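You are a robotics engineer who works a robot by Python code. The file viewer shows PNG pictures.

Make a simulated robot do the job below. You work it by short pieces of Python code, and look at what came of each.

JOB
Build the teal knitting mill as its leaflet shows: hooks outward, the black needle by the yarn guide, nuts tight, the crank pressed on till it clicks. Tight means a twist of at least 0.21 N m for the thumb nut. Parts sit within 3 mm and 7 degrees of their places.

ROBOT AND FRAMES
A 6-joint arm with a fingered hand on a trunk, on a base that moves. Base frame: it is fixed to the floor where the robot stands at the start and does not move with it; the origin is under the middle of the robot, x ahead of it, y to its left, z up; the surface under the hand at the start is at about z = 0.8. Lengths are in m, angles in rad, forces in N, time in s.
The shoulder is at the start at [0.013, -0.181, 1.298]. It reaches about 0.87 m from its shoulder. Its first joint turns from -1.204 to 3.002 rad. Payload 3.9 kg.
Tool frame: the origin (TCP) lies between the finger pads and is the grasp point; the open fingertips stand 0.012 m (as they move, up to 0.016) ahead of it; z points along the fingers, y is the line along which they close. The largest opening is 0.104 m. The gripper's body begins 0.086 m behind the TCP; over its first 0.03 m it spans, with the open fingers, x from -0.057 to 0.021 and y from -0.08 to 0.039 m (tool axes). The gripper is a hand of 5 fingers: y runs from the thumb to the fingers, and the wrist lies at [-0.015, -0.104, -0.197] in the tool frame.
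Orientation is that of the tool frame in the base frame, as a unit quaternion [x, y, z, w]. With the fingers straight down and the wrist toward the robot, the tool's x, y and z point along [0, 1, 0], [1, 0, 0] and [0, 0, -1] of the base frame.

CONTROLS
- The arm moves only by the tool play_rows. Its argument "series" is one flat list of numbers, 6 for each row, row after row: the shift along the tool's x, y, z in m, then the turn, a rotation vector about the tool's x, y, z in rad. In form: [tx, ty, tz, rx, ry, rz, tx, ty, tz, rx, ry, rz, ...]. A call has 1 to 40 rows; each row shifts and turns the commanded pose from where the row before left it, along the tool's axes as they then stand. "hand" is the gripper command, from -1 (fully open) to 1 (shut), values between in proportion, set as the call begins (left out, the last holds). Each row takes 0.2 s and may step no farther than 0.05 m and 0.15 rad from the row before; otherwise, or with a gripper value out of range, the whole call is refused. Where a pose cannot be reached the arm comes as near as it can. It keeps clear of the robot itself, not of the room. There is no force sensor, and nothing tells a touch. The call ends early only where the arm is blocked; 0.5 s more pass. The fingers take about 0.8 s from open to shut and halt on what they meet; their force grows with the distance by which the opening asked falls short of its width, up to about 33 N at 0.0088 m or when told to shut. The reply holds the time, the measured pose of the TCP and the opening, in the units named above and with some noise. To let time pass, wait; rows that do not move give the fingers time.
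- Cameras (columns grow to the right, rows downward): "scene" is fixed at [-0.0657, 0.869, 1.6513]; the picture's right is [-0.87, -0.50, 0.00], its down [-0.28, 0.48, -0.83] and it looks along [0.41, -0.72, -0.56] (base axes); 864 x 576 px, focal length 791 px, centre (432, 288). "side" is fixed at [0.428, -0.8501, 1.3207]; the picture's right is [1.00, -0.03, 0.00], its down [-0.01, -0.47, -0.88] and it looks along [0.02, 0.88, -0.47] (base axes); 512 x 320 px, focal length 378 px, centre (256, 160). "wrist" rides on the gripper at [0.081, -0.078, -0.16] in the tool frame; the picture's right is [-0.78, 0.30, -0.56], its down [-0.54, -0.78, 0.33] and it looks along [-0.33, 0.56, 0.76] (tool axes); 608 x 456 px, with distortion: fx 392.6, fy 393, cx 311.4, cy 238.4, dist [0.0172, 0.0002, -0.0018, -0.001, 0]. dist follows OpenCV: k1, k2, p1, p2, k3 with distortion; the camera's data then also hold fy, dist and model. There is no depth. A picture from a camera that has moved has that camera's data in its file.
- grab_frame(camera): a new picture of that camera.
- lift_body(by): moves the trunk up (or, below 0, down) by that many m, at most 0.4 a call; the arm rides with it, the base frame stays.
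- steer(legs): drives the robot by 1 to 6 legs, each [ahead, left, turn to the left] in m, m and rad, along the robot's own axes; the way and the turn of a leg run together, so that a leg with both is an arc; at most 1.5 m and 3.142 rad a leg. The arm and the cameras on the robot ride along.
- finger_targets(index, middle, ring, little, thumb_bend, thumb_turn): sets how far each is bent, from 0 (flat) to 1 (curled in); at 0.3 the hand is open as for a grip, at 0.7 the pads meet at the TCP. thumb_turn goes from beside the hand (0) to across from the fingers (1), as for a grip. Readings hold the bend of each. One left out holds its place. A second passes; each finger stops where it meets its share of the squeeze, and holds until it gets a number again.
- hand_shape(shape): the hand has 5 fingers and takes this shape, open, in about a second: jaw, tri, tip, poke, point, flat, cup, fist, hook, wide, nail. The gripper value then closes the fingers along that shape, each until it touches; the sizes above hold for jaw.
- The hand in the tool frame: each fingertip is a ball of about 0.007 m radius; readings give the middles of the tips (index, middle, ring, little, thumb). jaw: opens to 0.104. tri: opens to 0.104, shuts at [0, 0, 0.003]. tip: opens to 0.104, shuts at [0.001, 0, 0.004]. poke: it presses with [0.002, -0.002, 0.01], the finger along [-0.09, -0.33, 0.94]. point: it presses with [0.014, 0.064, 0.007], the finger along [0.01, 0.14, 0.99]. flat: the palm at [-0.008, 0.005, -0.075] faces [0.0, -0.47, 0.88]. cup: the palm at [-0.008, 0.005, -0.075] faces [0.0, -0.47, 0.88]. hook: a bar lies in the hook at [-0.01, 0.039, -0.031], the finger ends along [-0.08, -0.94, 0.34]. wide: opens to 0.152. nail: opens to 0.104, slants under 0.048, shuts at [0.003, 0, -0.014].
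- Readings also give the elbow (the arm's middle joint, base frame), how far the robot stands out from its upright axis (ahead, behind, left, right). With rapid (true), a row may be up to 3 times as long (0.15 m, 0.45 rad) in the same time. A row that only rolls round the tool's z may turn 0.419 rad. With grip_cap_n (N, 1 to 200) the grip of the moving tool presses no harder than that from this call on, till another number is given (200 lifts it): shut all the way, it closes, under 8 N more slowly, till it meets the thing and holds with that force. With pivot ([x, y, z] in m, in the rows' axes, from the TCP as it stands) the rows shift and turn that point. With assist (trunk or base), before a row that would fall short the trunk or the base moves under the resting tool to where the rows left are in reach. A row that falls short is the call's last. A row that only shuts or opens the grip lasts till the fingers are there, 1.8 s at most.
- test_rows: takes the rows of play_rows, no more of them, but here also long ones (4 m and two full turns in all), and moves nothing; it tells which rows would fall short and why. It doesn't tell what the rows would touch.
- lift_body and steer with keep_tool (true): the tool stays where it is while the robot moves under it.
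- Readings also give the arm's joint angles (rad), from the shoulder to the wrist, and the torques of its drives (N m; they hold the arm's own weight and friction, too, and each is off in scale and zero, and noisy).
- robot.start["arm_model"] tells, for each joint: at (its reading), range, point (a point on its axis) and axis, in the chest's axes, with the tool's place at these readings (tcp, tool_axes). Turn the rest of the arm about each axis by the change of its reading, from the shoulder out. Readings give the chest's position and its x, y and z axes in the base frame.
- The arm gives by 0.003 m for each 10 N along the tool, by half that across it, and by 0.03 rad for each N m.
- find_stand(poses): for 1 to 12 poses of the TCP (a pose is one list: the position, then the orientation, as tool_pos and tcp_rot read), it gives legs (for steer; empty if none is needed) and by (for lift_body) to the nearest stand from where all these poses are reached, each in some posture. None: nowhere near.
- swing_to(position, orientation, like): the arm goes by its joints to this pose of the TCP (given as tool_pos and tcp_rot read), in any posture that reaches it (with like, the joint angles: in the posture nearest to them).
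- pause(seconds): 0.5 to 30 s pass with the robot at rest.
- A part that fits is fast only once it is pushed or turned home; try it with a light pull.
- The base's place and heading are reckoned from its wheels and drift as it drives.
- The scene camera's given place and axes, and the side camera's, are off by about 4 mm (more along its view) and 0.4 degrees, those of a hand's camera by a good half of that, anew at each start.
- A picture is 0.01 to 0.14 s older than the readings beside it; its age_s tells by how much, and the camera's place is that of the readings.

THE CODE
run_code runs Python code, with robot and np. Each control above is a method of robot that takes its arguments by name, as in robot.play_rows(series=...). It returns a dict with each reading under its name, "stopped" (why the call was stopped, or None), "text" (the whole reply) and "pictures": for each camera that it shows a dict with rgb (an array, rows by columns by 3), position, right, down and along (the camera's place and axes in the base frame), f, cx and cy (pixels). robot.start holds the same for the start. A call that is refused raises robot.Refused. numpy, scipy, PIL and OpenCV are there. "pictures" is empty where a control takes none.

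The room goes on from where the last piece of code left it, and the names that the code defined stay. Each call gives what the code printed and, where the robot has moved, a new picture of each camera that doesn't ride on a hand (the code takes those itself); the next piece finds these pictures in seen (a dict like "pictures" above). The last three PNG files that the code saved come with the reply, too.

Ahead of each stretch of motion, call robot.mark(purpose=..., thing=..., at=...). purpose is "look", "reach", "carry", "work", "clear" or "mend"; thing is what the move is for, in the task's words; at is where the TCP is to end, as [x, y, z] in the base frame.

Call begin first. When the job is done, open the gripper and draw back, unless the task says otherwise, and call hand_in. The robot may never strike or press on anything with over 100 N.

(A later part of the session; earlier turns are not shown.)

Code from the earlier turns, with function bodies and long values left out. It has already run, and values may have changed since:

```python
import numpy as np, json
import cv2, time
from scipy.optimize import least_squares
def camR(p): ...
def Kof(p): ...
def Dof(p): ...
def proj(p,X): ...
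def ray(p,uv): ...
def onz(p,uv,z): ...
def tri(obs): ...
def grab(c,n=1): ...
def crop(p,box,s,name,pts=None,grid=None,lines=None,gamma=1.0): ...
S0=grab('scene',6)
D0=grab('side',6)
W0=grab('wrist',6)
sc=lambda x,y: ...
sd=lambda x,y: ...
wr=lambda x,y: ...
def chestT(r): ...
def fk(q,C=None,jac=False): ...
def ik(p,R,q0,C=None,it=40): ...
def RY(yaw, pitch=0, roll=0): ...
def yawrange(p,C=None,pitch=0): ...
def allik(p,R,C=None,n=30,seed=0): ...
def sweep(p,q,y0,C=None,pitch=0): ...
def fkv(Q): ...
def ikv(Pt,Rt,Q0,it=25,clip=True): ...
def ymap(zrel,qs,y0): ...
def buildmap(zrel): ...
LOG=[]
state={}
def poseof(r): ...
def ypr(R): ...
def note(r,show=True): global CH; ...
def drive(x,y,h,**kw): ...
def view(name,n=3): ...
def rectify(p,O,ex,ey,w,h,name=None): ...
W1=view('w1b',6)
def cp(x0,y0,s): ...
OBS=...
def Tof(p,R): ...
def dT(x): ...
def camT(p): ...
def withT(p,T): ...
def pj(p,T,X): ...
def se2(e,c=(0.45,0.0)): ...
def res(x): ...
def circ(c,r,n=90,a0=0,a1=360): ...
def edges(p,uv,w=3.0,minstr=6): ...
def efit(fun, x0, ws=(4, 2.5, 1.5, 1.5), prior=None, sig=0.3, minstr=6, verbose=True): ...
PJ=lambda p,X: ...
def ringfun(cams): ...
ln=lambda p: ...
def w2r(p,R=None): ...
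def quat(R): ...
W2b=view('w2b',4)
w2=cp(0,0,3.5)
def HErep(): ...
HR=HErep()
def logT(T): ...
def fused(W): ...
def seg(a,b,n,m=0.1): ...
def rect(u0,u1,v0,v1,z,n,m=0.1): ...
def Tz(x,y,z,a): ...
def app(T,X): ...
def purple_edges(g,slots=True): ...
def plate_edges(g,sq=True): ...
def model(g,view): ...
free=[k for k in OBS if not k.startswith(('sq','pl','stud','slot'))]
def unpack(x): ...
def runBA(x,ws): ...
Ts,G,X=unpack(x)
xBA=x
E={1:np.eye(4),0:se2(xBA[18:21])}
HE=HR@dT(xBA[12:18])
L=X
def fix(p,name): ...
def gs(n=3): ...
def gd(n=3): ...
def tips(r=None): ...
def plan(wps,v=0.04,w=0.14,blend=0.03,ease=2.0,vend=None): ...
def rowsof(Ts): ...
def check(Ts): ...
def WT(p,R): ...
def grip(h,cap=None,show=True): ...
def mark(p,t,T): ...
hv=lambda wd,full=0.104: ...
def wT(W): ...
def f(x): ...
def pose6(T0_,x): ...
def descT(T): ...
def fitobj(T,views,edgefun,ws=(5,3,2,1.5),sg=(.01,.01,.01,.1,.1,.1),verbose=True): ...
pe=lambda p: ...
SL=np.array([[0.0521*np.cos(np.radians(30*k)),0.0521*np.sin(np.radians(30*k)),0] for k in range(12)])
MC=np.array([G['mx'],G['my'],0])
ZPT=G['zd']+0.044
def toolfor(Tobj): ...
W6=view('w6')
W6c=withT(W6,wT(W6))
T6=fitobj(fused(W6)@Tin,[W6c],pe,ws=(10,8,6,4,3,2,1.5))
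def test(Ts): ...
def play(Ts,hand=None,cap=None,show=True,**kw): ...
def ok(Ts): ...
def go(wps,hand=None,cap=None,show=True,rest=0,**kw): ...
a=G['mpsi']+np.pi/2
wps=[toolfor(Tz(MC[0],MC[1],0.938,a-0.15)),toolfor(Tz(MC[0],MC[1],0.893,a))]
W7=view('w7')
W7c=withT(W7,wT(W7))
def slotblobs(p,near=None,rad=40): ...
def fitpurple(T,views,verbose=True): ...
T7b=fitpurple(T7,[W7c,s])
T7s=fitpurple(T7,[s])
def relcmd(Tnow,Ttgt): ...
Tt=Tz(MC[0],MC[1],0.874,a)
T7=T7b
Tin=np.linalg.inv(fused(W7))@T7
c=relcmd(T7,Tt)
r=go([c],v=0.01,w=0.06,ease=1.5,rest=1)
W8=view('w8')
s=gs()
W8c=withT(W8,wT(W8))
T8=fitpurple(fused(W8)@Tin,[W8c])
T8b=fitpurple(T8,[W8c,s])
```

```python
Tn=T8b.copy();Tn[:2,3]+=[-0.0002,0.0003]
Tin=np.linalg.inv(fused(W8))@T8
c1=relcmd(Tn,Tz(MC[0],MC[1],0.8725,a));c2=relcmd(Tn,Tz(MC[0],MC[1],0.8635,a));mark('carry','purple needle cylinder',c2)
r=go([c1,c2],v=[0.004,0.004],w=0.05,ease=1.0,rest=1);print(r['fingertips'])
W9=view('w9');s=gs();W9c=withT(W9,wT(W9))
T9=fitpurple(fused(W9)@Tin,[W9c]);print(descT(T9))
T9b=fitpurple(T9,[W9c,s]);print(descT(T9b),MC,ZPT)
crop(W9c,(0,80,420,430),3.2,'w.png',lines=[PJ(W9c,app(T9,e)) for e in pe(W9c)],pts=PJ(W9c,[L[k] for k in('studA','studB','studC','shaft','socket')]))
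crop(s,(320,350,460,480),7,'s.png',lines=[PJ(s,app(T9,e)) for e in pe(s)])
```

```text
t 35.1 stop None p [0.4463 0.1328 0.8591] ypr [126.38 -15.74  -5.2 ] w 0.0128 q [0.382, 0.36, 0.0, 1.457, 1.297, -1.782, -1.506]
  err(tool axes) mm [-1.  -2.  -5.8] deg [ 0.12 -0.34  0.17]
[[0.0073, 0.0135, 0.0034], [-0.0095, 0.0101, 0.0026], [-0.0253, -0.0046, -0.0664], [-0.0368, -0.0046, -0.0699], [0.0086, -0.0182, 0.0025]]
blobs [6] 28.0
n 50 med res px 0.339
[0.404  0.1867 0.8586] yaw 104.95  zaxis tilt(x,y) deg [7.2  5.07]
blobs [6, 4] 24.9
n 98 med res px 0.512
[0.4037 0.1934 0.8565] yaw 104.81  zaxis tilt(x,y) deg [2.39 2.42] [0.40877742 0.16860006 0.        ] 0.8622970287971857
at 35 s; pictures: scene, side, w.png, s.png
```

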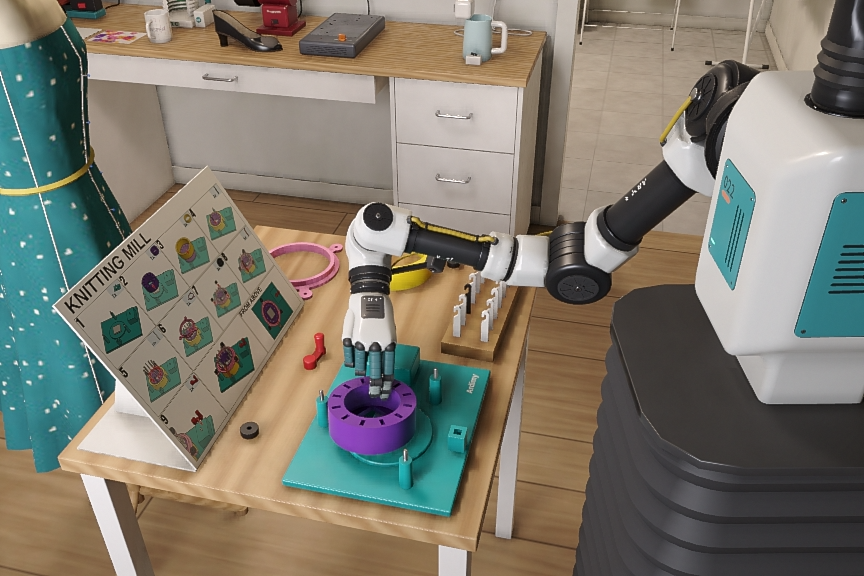

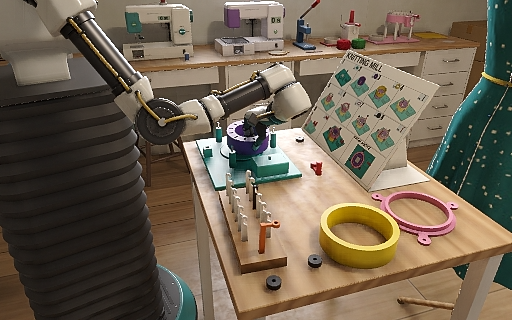

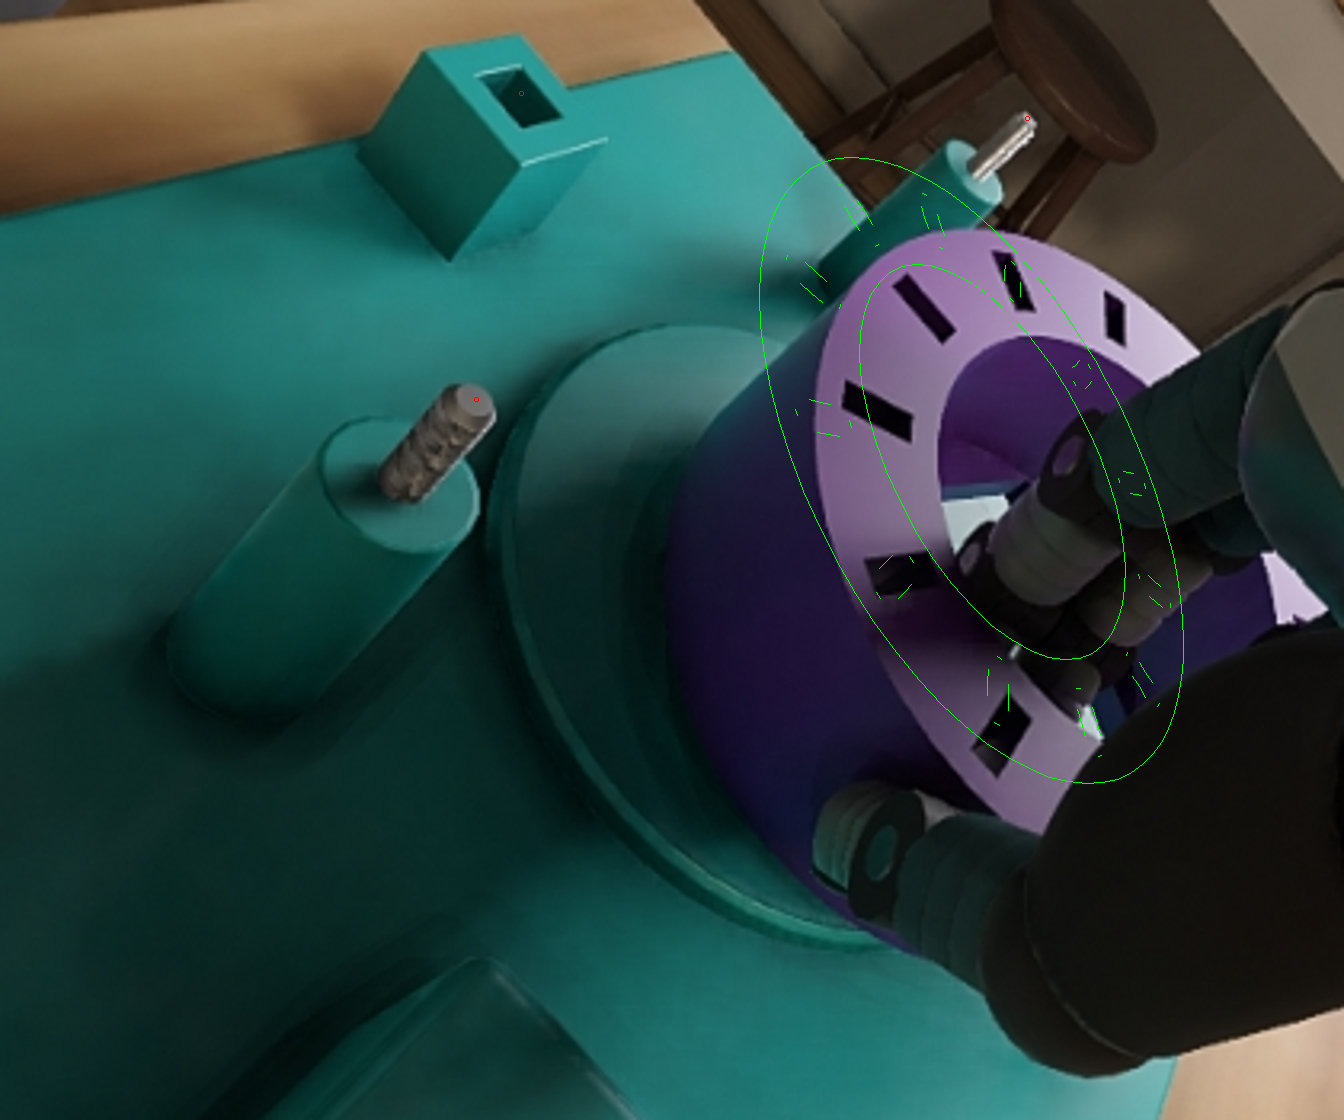

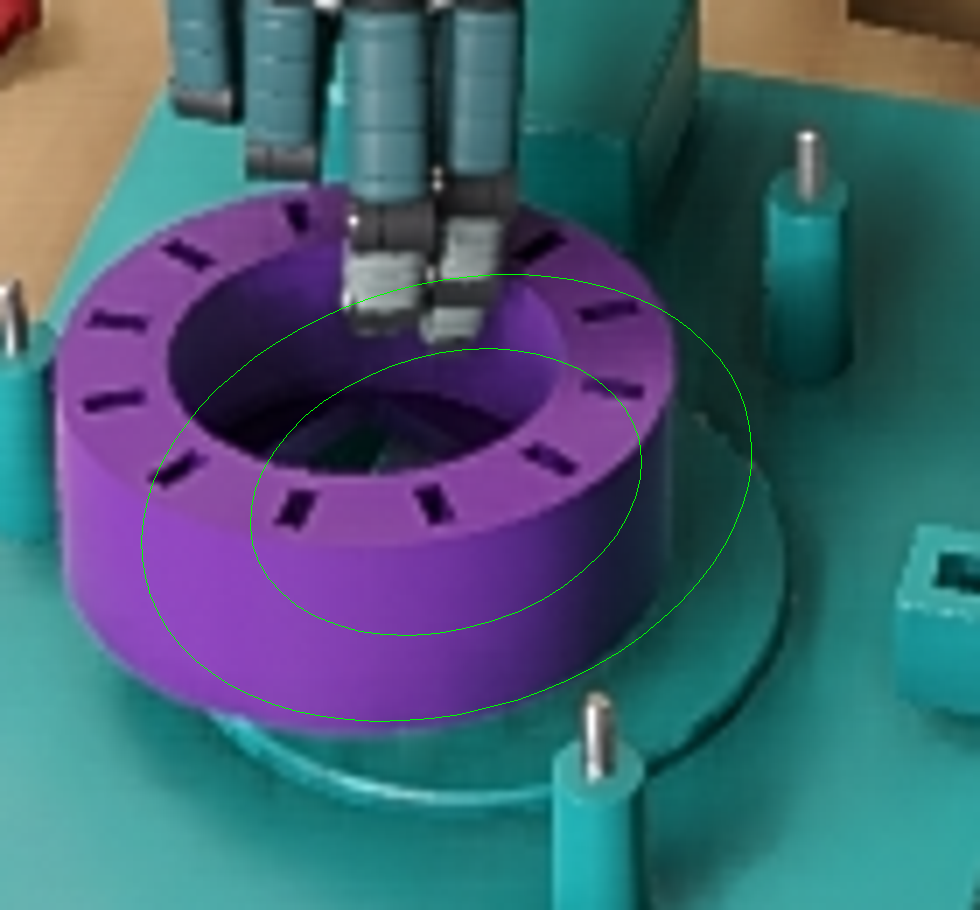

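```python
c0=onz(s,[cp(320,350,7)(365,365)],0.870)[0];print(c0)
b=slotblobs(s,PJ(s,[c0]),40);a_=onz(s,b,0.870)-c0;print((np.degrees(np.arctan2(a_[:,1],a_[:,0]))%30).round(1))
ph=np.median(np.degrees(np.arctan2(a_[:,1],a_[:,0]))%30)
T9=fitpurple(Tz(c0[0],c0[1],0.870,np.radians(60+ph)),[W9c]);print(descT(T9))
T9b=fitpurple(T9,[W9c,s]);print(descT(T9b))
sqe=lambda z,h=0.029:rect(-h,h,-h,h,z,2,0)
crop(W9c,(100,80,420,430),3.5,'w.png',lines=[PJ(W9c,app(T9,e)) for e in pe(W9c)+sqe(-0.044)])
crop(s,(320,350,460,480),7,'s.png',lines=[PJ(s,app(T9,e)) for e in pe(s)+sqe(-0.036)])
print(app(np.linalg.inv(T9),tips()).round(4));print([l['joint torques'] for l in LOG[-4:]])
```

```text
[0.43122788 0.17410425 0.87      ]
[19.8 14.8 17.8 21.1 11.1  9.1 26.6 10.1 23.  24.  21.2 14.6]
blobs [6] 0.2
n 132 med res px 0.065
[0.4293 0.1771 0.8764] yaw 78.50  zaxis tilt(x,y) deg [ 1.7 -6.3]
blobs [6, 11] 6.9
n 237 med res px 0.123
[0.4292 0.1772 0.8763] yaw 78.56  zaxis tilt(x,y) deg [ 1.81 -6.28]
[[-0.0373 -0.011  -0.0133]
 [-0.0275 -0.0251 -0.0123]
 [-0.0362 -0.0527  0.054 ]
 [-0.0283 -0.0609  0.058 ]
 [-0.0596 -0.0332 -0.0178]]
[[8.05, 0.0, -0.34, 7.79, -0.77, 1.12, 0.09], [16.87, 4.84, -0.4, 6.15, 0.8, -0.03, 0.1], [15.99, 5.14, -0.38, 6.57, 0.9, 0.04, 0.21], [10.29, 3.14, -0.3, 3.77, -0.07, -0.18, 0.01]]
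at 35 s; pictures: w.png, s.png
```

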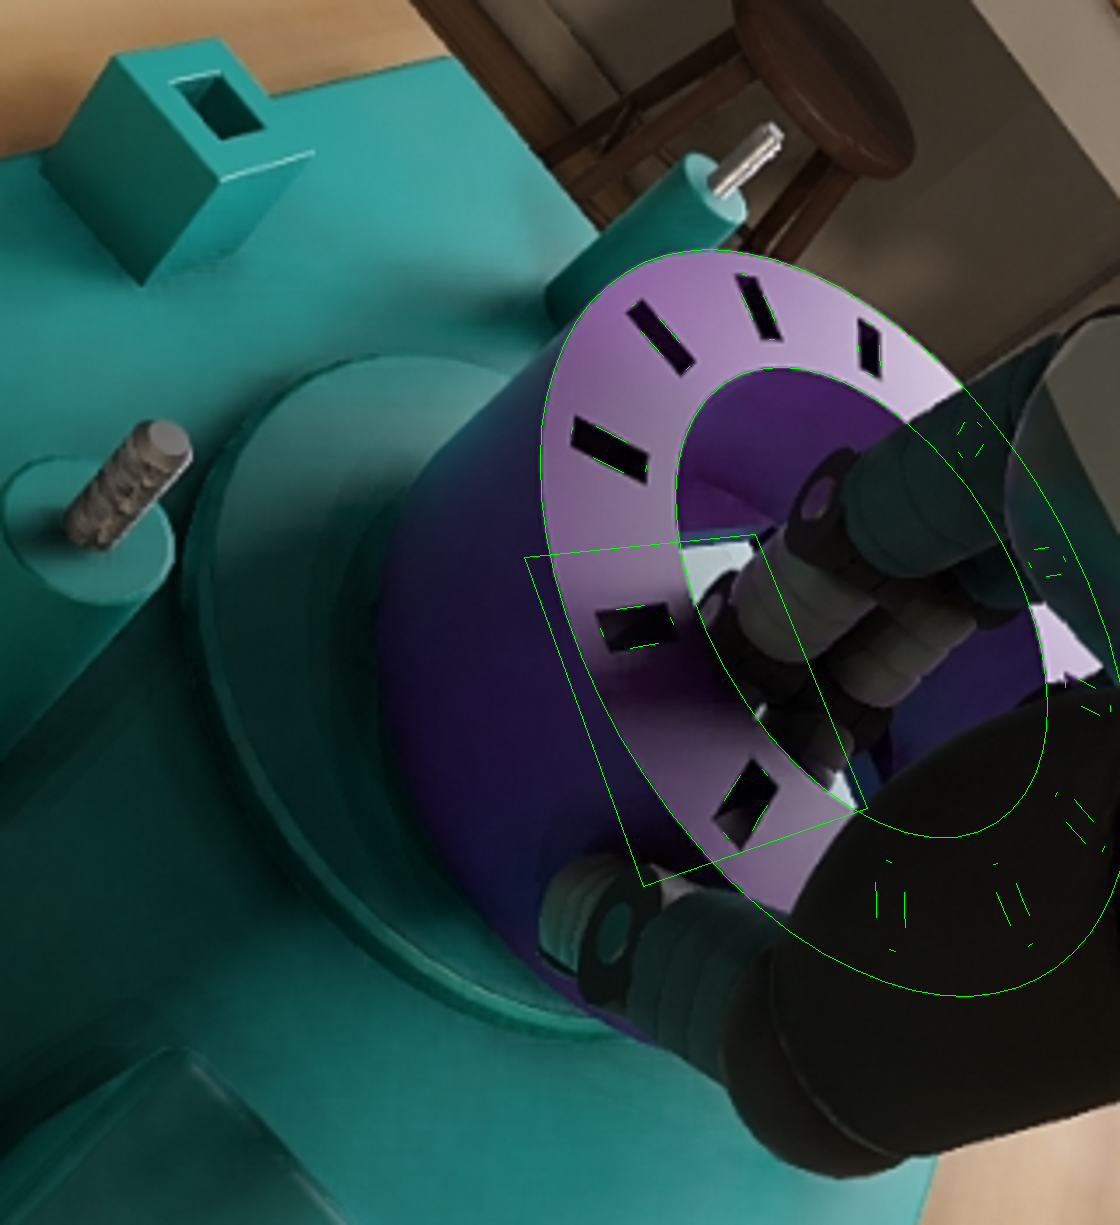

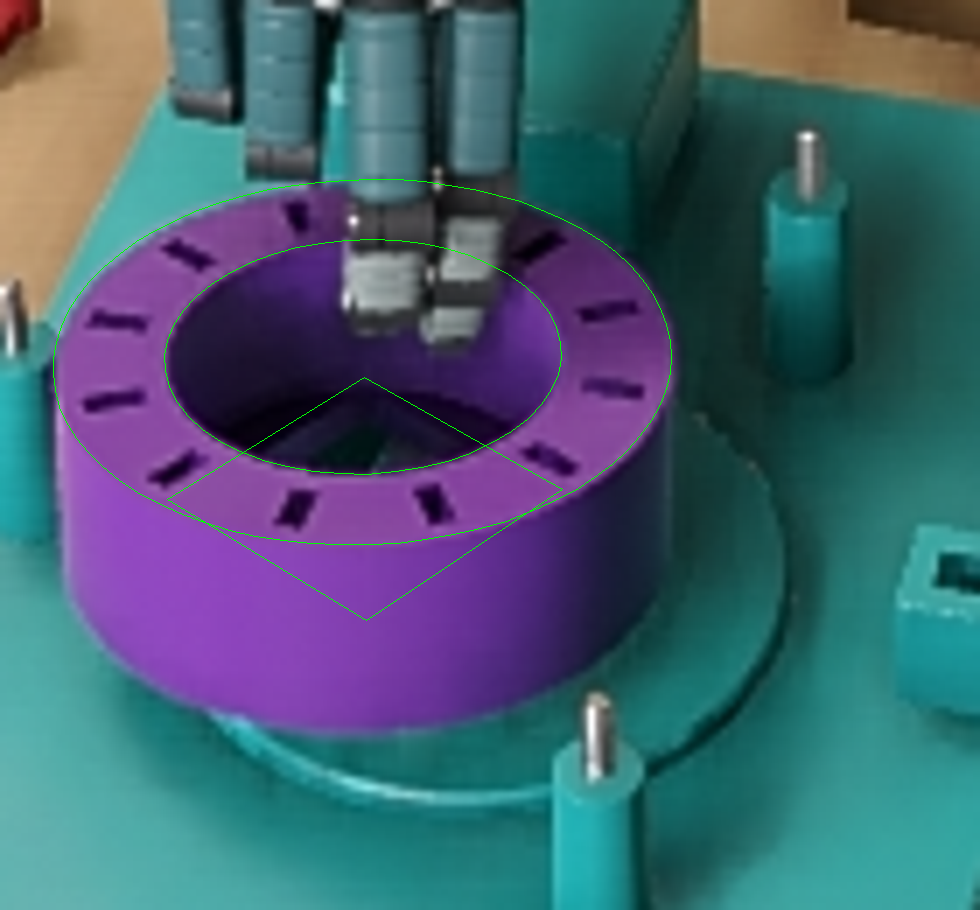

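```python
ZT=0.8003;ZPT=0.8633
c=state['cmd'].copy();c[2,3]+=0.011
mark('mend','purple needle cylinder',c)
r=go([c],hand=1.0,cap=16,v=0.006,ease=1,rest=2);print(r['fingertips'],r['joint torques'])
def refit_purple(name,Tg):
    W=view(name);s=gs();Wc=withT(W,wT(W));best=None
    piv=tips()[[0,1,4]].mean(0)
    for dy in range(-30,31,6):
        Rz=Tof(piv,np.eye(3))@Tz(0,0,0,np.radians(dy))@Tof(-piv,np.eye(3));T=Rz@Tg;sc_=0
        if best is None:B=[slotblobs(p,PJ(p,app(Tg,SL)),90 if p is Wc else 30) for p in(Wc,s)]
        for p,b,k in zip((Wc,s),B,(12,3)):
            if len(b):sc_+=np.minimum(np.linalg.norm(b[:,None]-PJ(p,app(T,SL))[None],axis=2).min(1)/k,2).sum()
        if best is None or sc_<best[0]:best=(sc_,dy,T)
    T=fitpurple(best[2],[Wc]);Tb=fitpurple(T,[Wc,s]);print(best[1],descT(Tb),'bottom centre err mm',((app(Tb,[0,0,-0.045])-[MC[0],MC[1],G['zd']])*1000).round(1))
    crop(Wc,(60,80,460,430),3,'w.png',lines=[PJ(Wc,app(T,e)) for e in pe(Wc)+sqe(-0.045)],pts=PJ(Wc,[L[k] for k in('studA','studB','studC','shaft','socket')]))
    crop(s,(320,350,460,480),7,'s.png',lines=[PJ(s,app(T,e)) for e in pe(s)+sqe(-0.037)])
    return W,Tb
Tin=np.linalg.inv(fused(W9))@T9
W10,T10=refit_purple('w10',Tof(*poseof(r))@Tin)
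```

```text
t 36.5 stop None p [0.4457 0.1333 0.8648] ypr [126.55 -15.72  -4.86] w 0.0135 q [0.379, 0.365, 0.0, 1.482, 1.304, -1.791, -1.482]
  err(tool axes) mm [-0.4 -2.7 -0.6] deg [0.13 0.05 0.01]
[[0.0081, 0.0117, 0.005], [-0.0078, 0.0152, 0.005], [-0.0253, -0.0046, -0.0664], [-0.0368, -0.0046, -0.0699], [-0.0044, -0.0176, 0.003]] [15.96, 4.09, -0.34, 6.51, 0.66, 0.08, 0.17]
blobs [9] 16.2
n 101 med res px 0.299
blobs [9, 10] 13.7
n 298 med res px 0.14
30 [0.4082 0.1678 0.875 ] yaw 110.44  zaxis tilt(x,y) deg [-2.94 -0.93] bottom centre err mm [ 1.7 -0.1 11.8]
at 37 s; pictures: scene, side, w.png, s.png
```

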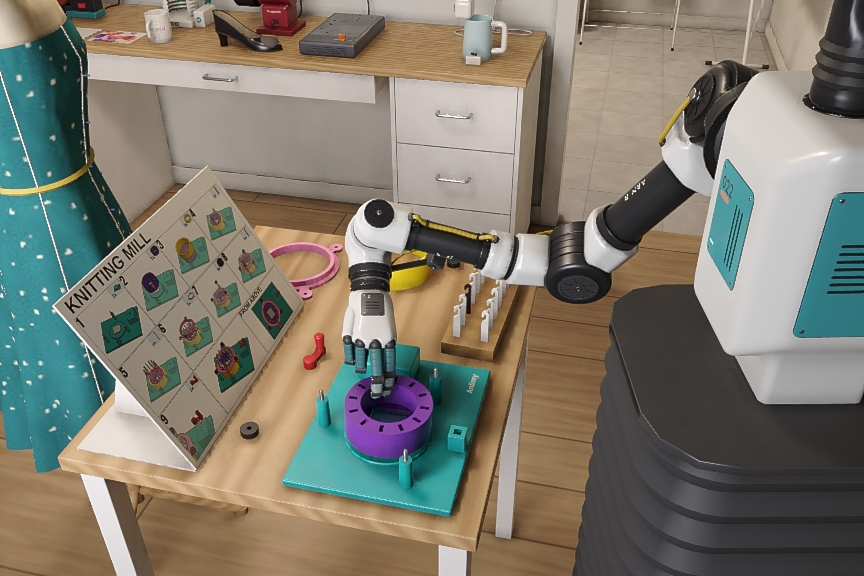

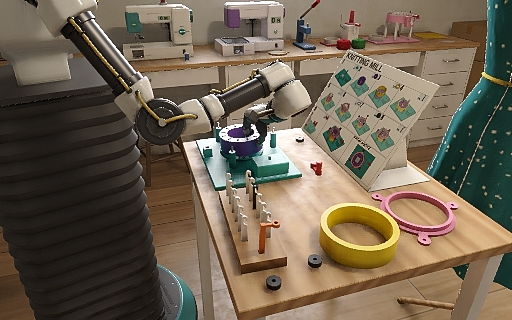

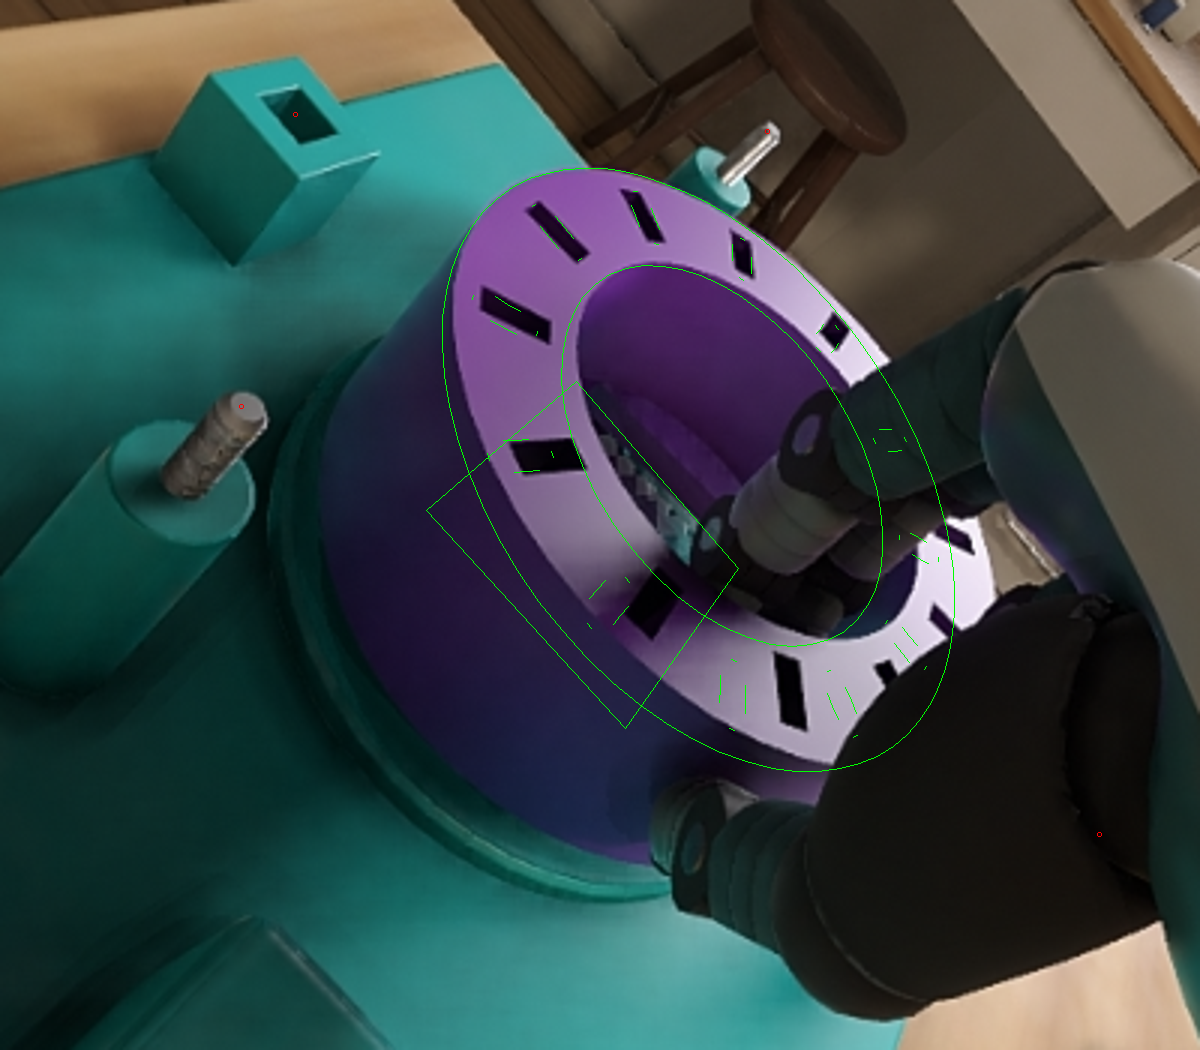

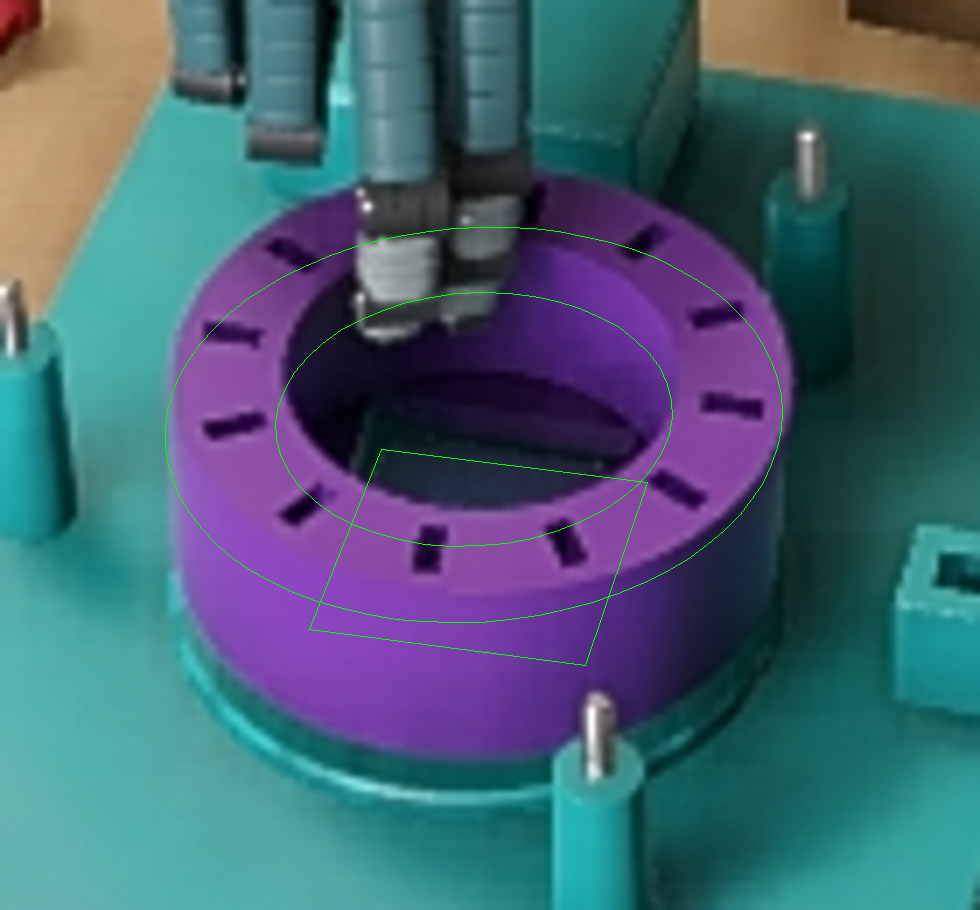

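```python
W10c=withT(W10,wT(W10));s=gs()
T10=fitpurple(T10,[W10c]);print(descT(T10));T10b=fitpurple(T10,[W10c,s]);print(descT(T10b),((app(T10b,[0,0,-0.045])-[MC[0],MC[1],G['zd']])*1000).round(1))
crop(W10c,(60,80,460,430),3,'w.png',lines=[PJ(W10c,app(T10,e)) for e in pe(W10c)+sqe(-0.045)]+[PJ(W10c,e) for e in plate_edges(G)[4:]],pts=PJ(W10c,[L[k] for k in('studA','studB','studC','shaft','socket')]))
W2c=withT(W2b,Ts['w2b']);Tpo=Tz(G['px'],G['py'],0,G['pph'])
for z in(0.806,0.808,0.810): print(z,(app(np.linalg.inv(Tpo),onz(W2c,[w2(645,1185),w2(795,1124),w2(868,1333),w2(700,1425)],z))[:,:2]*1000).round(1).tolist())
crop(W2c,(170,300,290,425),9,'w2.png',gamma=0.6)
crop(W6c,(100,230,260,380),7,'w3.png',lines=[PJ(W6c,e) for e in plate_edges(G)[4:]])
```

```text
blobs [9] 13.5
n 195 med res px 0.084
[0.4082 0.1677 0.8751] yaw 110.43  zaxis tilt(x,y) deg [-2.95 -0.92]
blobs [9, 10] 13.8
n 298 med res px 0.142
[0.4082 0.1678 0.875 ] yaw 110.44  zaxis tilt(x,y) deg [-2.94 -0.93] [ 1.7 -0.1 11.8]
0.806 [[-14.4, 28.2], [27.1, 28.4], [26.1, -28.0], [-20.7, -28.5]]
0.808 [[-15.1, 28.1], [26.1, 28.3], [25.2, -27.7], [-21.4, -28.1]]
0.81 [[-15.8, 28.1], [25.2, 28.3], [24.3, -27.4], [-22.0, -27.8]]
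at 37 s; pictures: w.png, w2.png, w3.png
```

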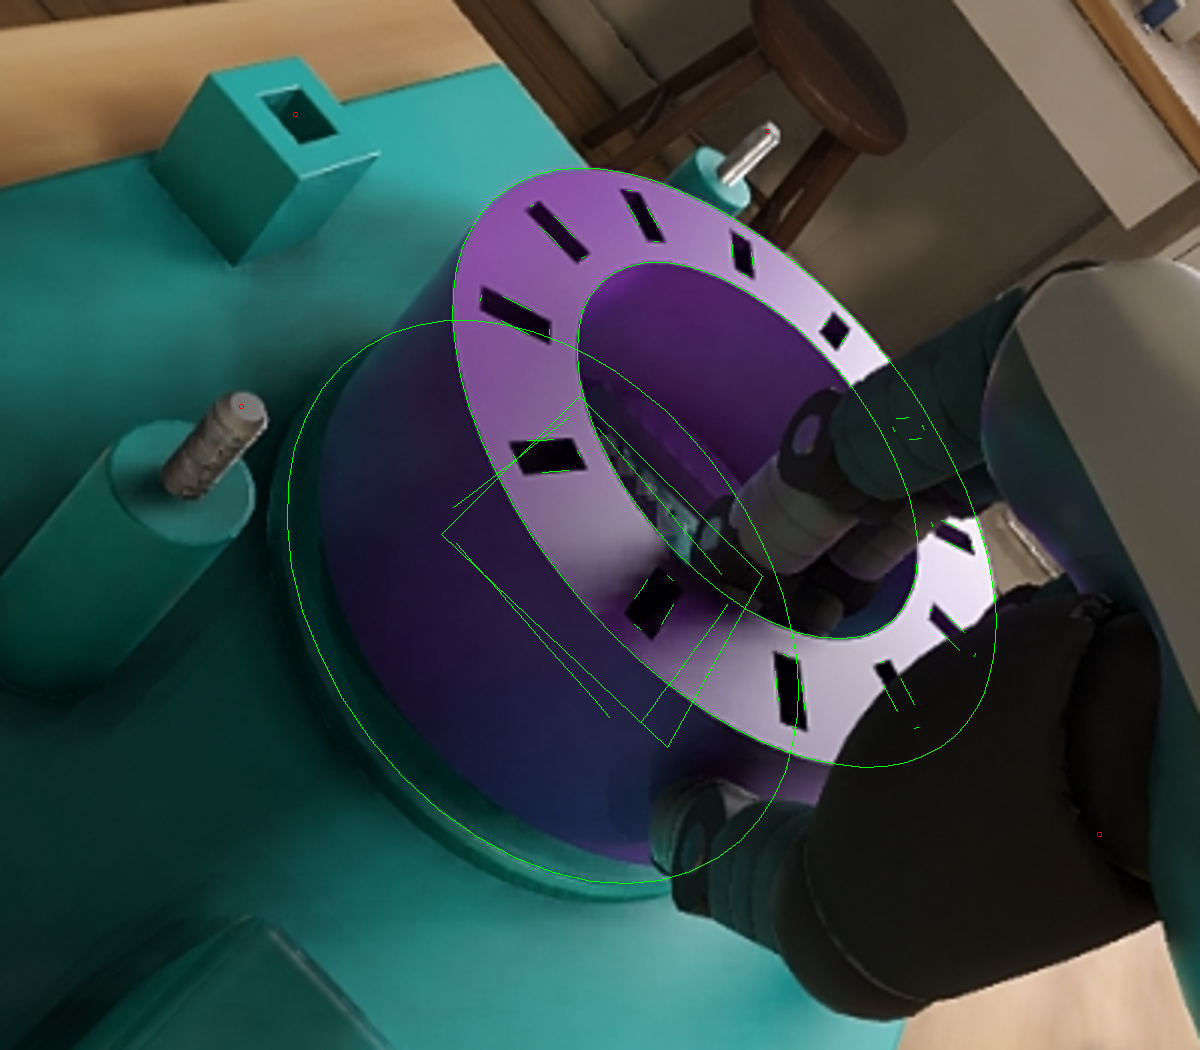

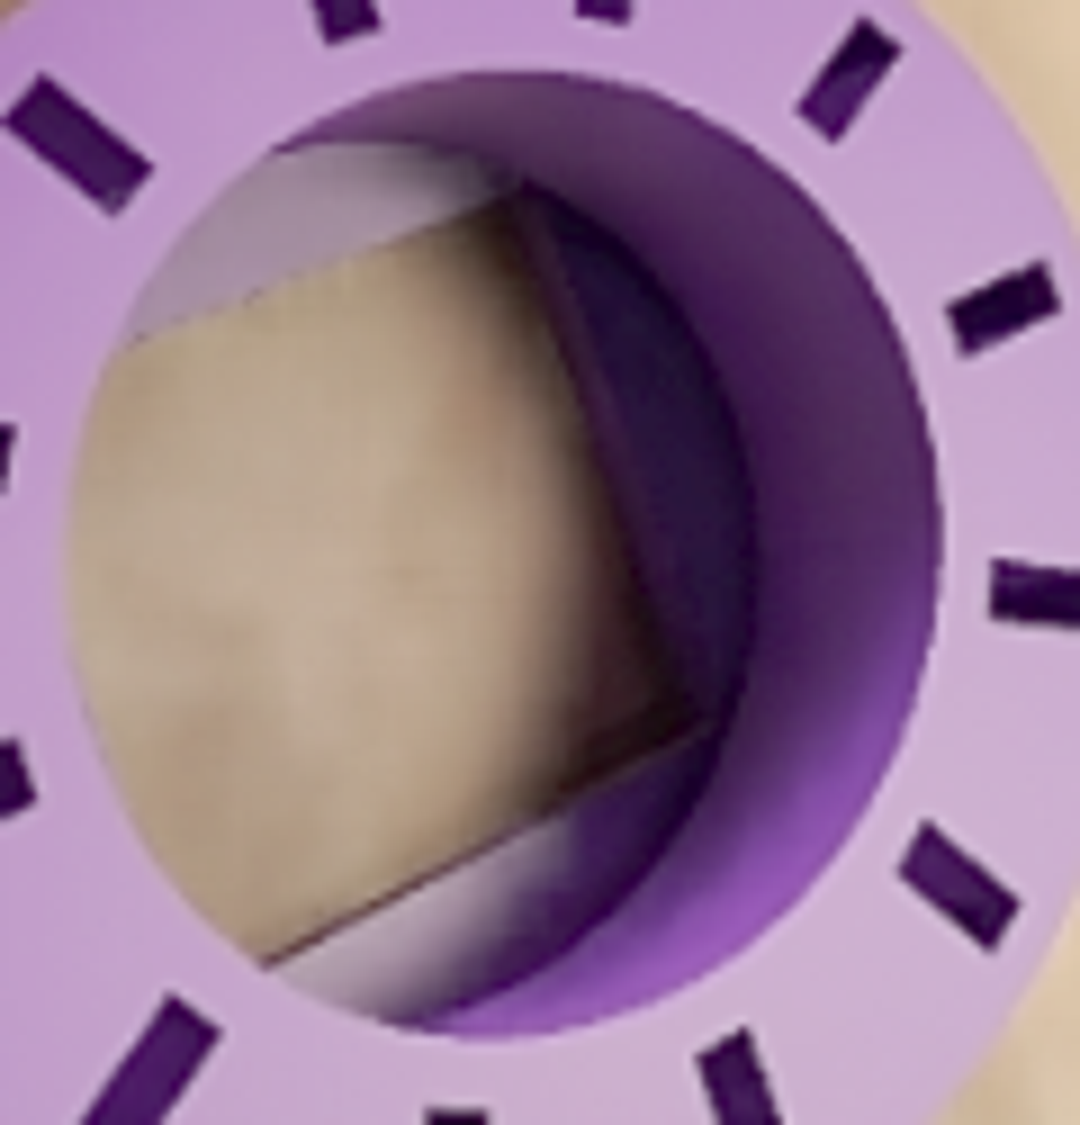

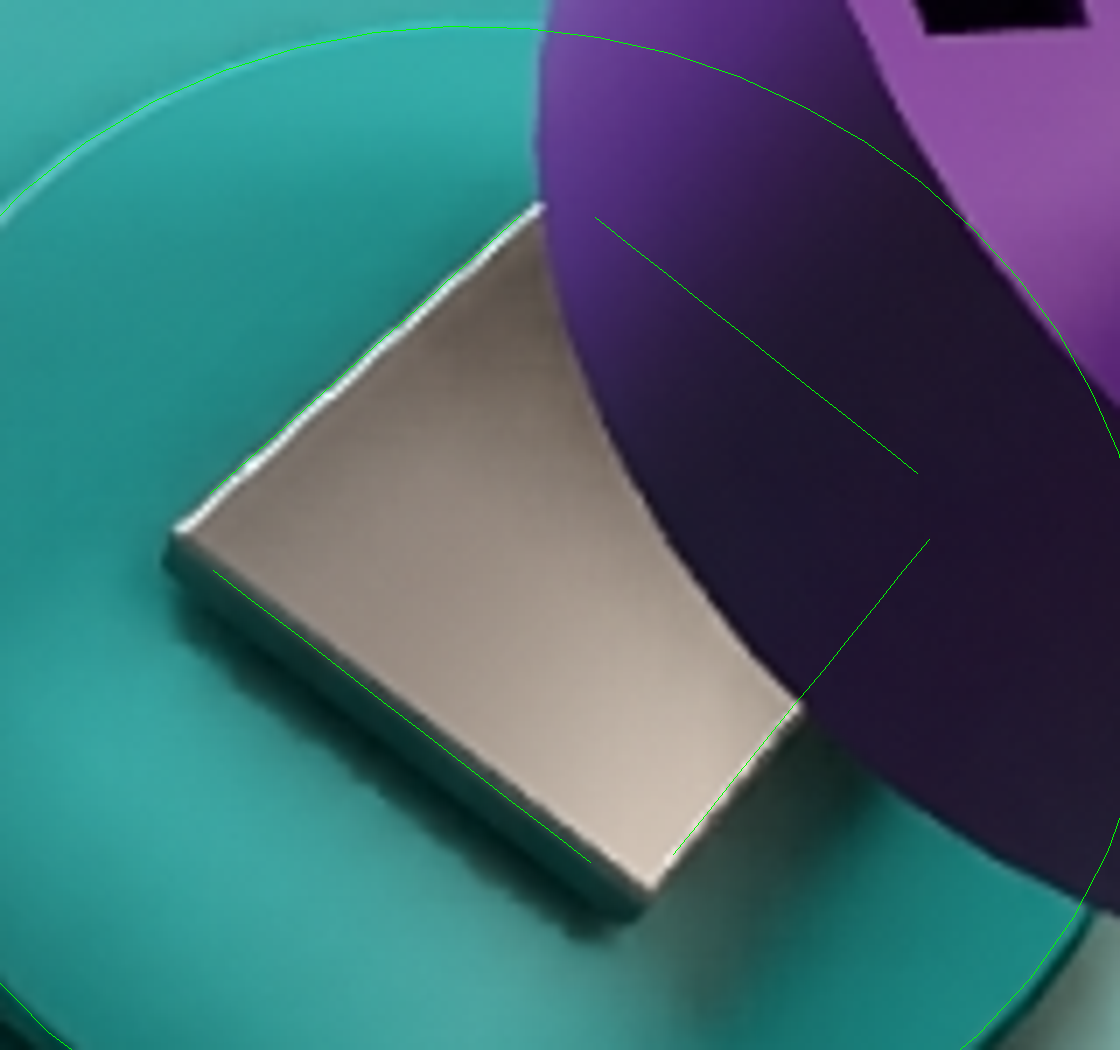

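```python
G.update(rp=0.009,zpo=0.8615,rs=0.003,bu=-0.103,hb=0.012,zb=0.8406,hh=0.0055,hv=0.0055,zsq=0.8263,sq=0.0272)
def sil(c,r,z0,z1,cam,n=8):
    d=np.array(c[:2])-cam[:2];D=np.linalg.norm(d);a0=np.arctan2(d[1],d[0]);b=np.arccos(min(r/D,1))
    return [seg((c[0]-r*np.cos(a0+s*b),c[1]-r*np.sin(a0+s*b),z0),(c[0]-r*np.cos(a0+s*b),c[1]-r*np.sin(a0+s*b),z1),n,0.15) for s in(-1,1)]
def millT(g): return Tz(g['mx'],g['my'],0,g['mpsi'])
def mill_edges(g,camw,sq=True,studs=True,fine=True):
    M=millT(g);cam=app(np.linalg.inv(M),camw);o=[];w=[]
    for i in range(3):
        c=(g['sR']*np.cos(i*2*np.pi/3),g['sR']*np.sin(i*2*np.pi/3))
        o+=sil(c,g['rp'],g['zp'],g['zpo'],cam,12);w+=[1,1]
        if studs:
            o+=sil(c,g['rs'],g['zpo'],g['zs'],cam,5);w+=[1,1]
            if fine:o+=[circ((c[0],c[1],g['zpo']),g['rp']-0.0002,20)];w+=[.7]
    if fine:
        o+=rect(g['bu']-g['hh'],g['bu']+g['hh'],-g['hv'],g['hv'],g['zb'],5,0.2);w+=[1]*4
        o+=rect(g['bu']-g['hb'],g['bu']+g['hb'],-g['hb'],g['hb'],g['zb'],7,0.15);w+=[.7]*4
    o+=rect(-g['pu'],g['pu'],g['pv0'],g['pv1'],g['zp'],20,0.03);w+=[0.5*b for b in(cam[1]>g['pv0'],cam[0]<g['pu'],cam[1]<g['pv1'],cam[0]>-g['pu'])]
    if sq:o+=rect(-g['sq'],g['sq'],-g['sq'],g['sq'],g['zsq'],14)+[circ((0,0,g['zd']),g['dr'],50)];w+=[1]*4+[.3]
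    return [app(M,e) for e in o],np.concatenate([np.full(len(e),k) for e,k in zip(o,w)])
def hidden(X,cam,cyls):
    h=np.zeros(len(X),bool);t=np.linspace(0.01,1,120)**2
    Pp=X[:,None,:]+t[None,:,None]*(cam-X)[:,None,:]
    for T,r,z0,z1 in cyls:
        q=(Pp-T[:3,3])@T[:3,:3];h|=((np.hypot(q[...,0],q[...,1])<r)&(q[...,2]>z0)&(q[...,2]<z1)).any(1)
    return h
def handpoly(W):
    T=np.linalg.inv(HE);f=np.array(W['r']['fingertips']);uv=pj(W,HE,f)
    m=np.zeros((456,608),np.uint8)
    cv2.fillPoly(m,[np.int32([(385,200),(400,165),(450,158),(608,262),(608,460),(330,460),(305,420),(315,340),(350,295),(400,268)])],1)
    for i in range(4): 
        if f[i,2]>-0.04: cv2.polylines(m,[np.int32([uv[i],(uv[i]+(400,195))/2+(-18,-22),(400,195)])],False,1,52)
    cv2.line(m,tuple(np.int32(uv[4])),(335,400),1,66)
    return m
def onhand(W,uv):
    if 'hm' not in W:W['hm']=handpoly(W)
    u=np.clip(np.round(uv).astype(int),0,[607,455]);return W['hm'][u[:,1],u[:,0]]>0
pc_=lambda T:[(T,0.065,-0.047,0.002)]
BV=[S0,D0,W0,W1,W2b,W6,W7,W8,W9,W10];OCC={'w6':pc_(T6),'w7':pc_(T7),'w8':pc_(T8),'w9':pc_(T9),'w10':pc_(T10)}
HR_old=HR;HR=HErep();FU={W['name']:fused(W) for W in BV[2:]};nv=len(BV)-2;gk=list(G)
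he0=logT(np.linalg.inv(HR)@HE)
sgp=np.array([.004,.004,.008,.007,.007,.007]*2+[.002]*3+[.004]*3+[.003,.003,.006]+([.0005]*3+[.001]*3)*nv)
def model2(g,V,T):
    fine=V['name'][0]=='w';e,w=mill_edges(g,T[:3,3],fine=fine)
    if V['name'] not in OCC:
        e2=[app(Tz(g['px'],g['py'],g['pz'],g['pph']),x) for x in purple_edges(g,fine)]+[circ((g['yx'],g['yy'],g['pz']),r,72) for r in(g['yRo'],g['yRi'])]
        e=e+e2;w=np.r_[w,np.ones(sum(map(len,e2)))]
    return e,w
OBS['socket']=[o for o in OBS['socket']]
def runBA(x,ws):
  for w in ws:
    Ts,g,X=unpack(x);M=[]
    for V in BV:
        T=Ts[V['name']];es,wt=model2(g,V,T);Xa=np.concatenate(es)
        m=[edges(V,pj(V,T,e),w,5) for e in es]
        e,n,ok_=[np.concatenate([a[i] for a in m]) for i in range(3)]
        ok_&=(wt>0)&((Xa-T[:3,3])@T[:3,2]>0.05)
        if V['name'][0]=='w': ok_&=~onhand(V,e)
        if V['name'] in OCC: ok_&=~hidden(Xa,T[:3,3],OCC[V['name']])
        M.append((e,n,ok_,wt))
    def res(x):
        Ts,g,X=unpack(x);o=[x[:len(sgp)]/sgp]
        for V,(e,n,ok_,wt) in zip(BV,M):
            T=Ts[V['name']];r=((pj(V,T,np.concatenate(model2(g,V,T)[0]))-e)*n).sum(1)[ok_]/0.4
            o.append(np.sign(r)*np.sqrt(np.log1p(r*r))*0.6*wt[ok_])
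        for k in X:
            for p,uv in OBS[k]:o.append((pj(p,Ts[p['name']],X[k])[0]-uv)/0.35)
        for grp in(['nut1','nut2','nut3'],['pinkA','pinkB','pinkC']):
            z=np.array([X[k][2] for k in grp]);o.append((z-z.mean())/0.0002)
        return np.concatenate(o)
    s_=least_squares(res,x,x_scale=0.001,max_nfev=8);x=s_.x;print(w,round(s_.cost,1),len(s_.fun))
  return x
t0=time.time()
x=np.r_[xBA[:12],he0,xBA[18:21],np.zeros(6*nv),[G[k] for k in gk],np.ravel([L[k] for k in free])]
x=runBA(x,[4,3,2]);Ts,G2,X=unpack(x);xB2=x;print(time.time()-t0)
print((x[:21]*1000).round(1));print((x[21:21+6*nv]*1000).round(1).reshape(-1,6));print({k:round(float(v),4) for k,v in G2.items()},np.degrees([G2['mpsi']]));print((HR@dT(x[12:18])).round(4))
for W,nm in((W6,'w.png'),(W10,'w2.png')):
    T=Ts[W['name']];crop(W,(0,80,420,456),3,nm,lines=[pj(W,T,e) for e in model2(G2,W,T)[0]])
```

```text
4 301.7 2845
3 226.4 2853
2 182.5 2871
117.52187991142273
[ 0.8  5.7  2.7 -3.3  1.9  7.8 -3.4  1.  -1.3 -0.2  2.9 -1.7  2.2 -0.9
  1.6  1.3  2.6 -4.3  0.9 -0.8 -4.1]
[[-0.   0.   0.4  0.6 -0.1  0.1]
 [-0.3 -0.2 -0.6  0.1 -0.4 -0.3]
 [ 0.   0.1 -0.2 -0.6  0.5  0.5]
 [ 0.1  0.2  0.6  0.2 -0.3 -0.3]
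 [-0.1 -0.4  0.3  0.1  0.  -0.4]
 [-0.   0.3 -0.2 -0.1  0.2  0.1]
 [-0.2  0.3 -0.5 -0.5  0.2 -0.4]
 [ 0.4 -0.2  0.2  0.1 -0.4  0.5]]
{'mx': 0.4092, 'my': 0.1685, 'mpsi': 0.2773, 'zp': 0.8128, 'pu': 0.119, 'pv0': -0.1785, 'pv1': 0.1189, 'sq': 0.0274, 'zsq': 0.8265, 'dr': 0.0636, 'zd': 0.819, 'sR': 0.1002, 'zs': 0.8768, 'px': 0.5892, 'py': -0.0785, 'pz': 0.8454, 'pph': 0.3641, 'Ro': 0.0629, 'Ri': 0.0404, 's0': 0.0457, 's1': 0.0583, 'sw': 0.0028, 'yx': 0.6524, 'yy': -0.2375, 'yRo': 0.0783, 'yRi': 0.0658, 'rp': 0.0094, 'zpo': 0.8598, 'rs': 0.0029, 'bu': -0.1029, 'hb': 0.0119, 'zb': 0.8409, 'hh': 0.0055, 'hv': 0.0055} [15.88709903]
[[-0.7734 -0.5383 -0.3346  0.0799]
 [ 0.2982 -0.7748  0.5574 -0.0757]
 [-0.5594  0.3314  0.7598 -0.1582]
 [ 0.      0.      0.      1.    ]]
at 37 s; pictures: w.png, w2.png
```

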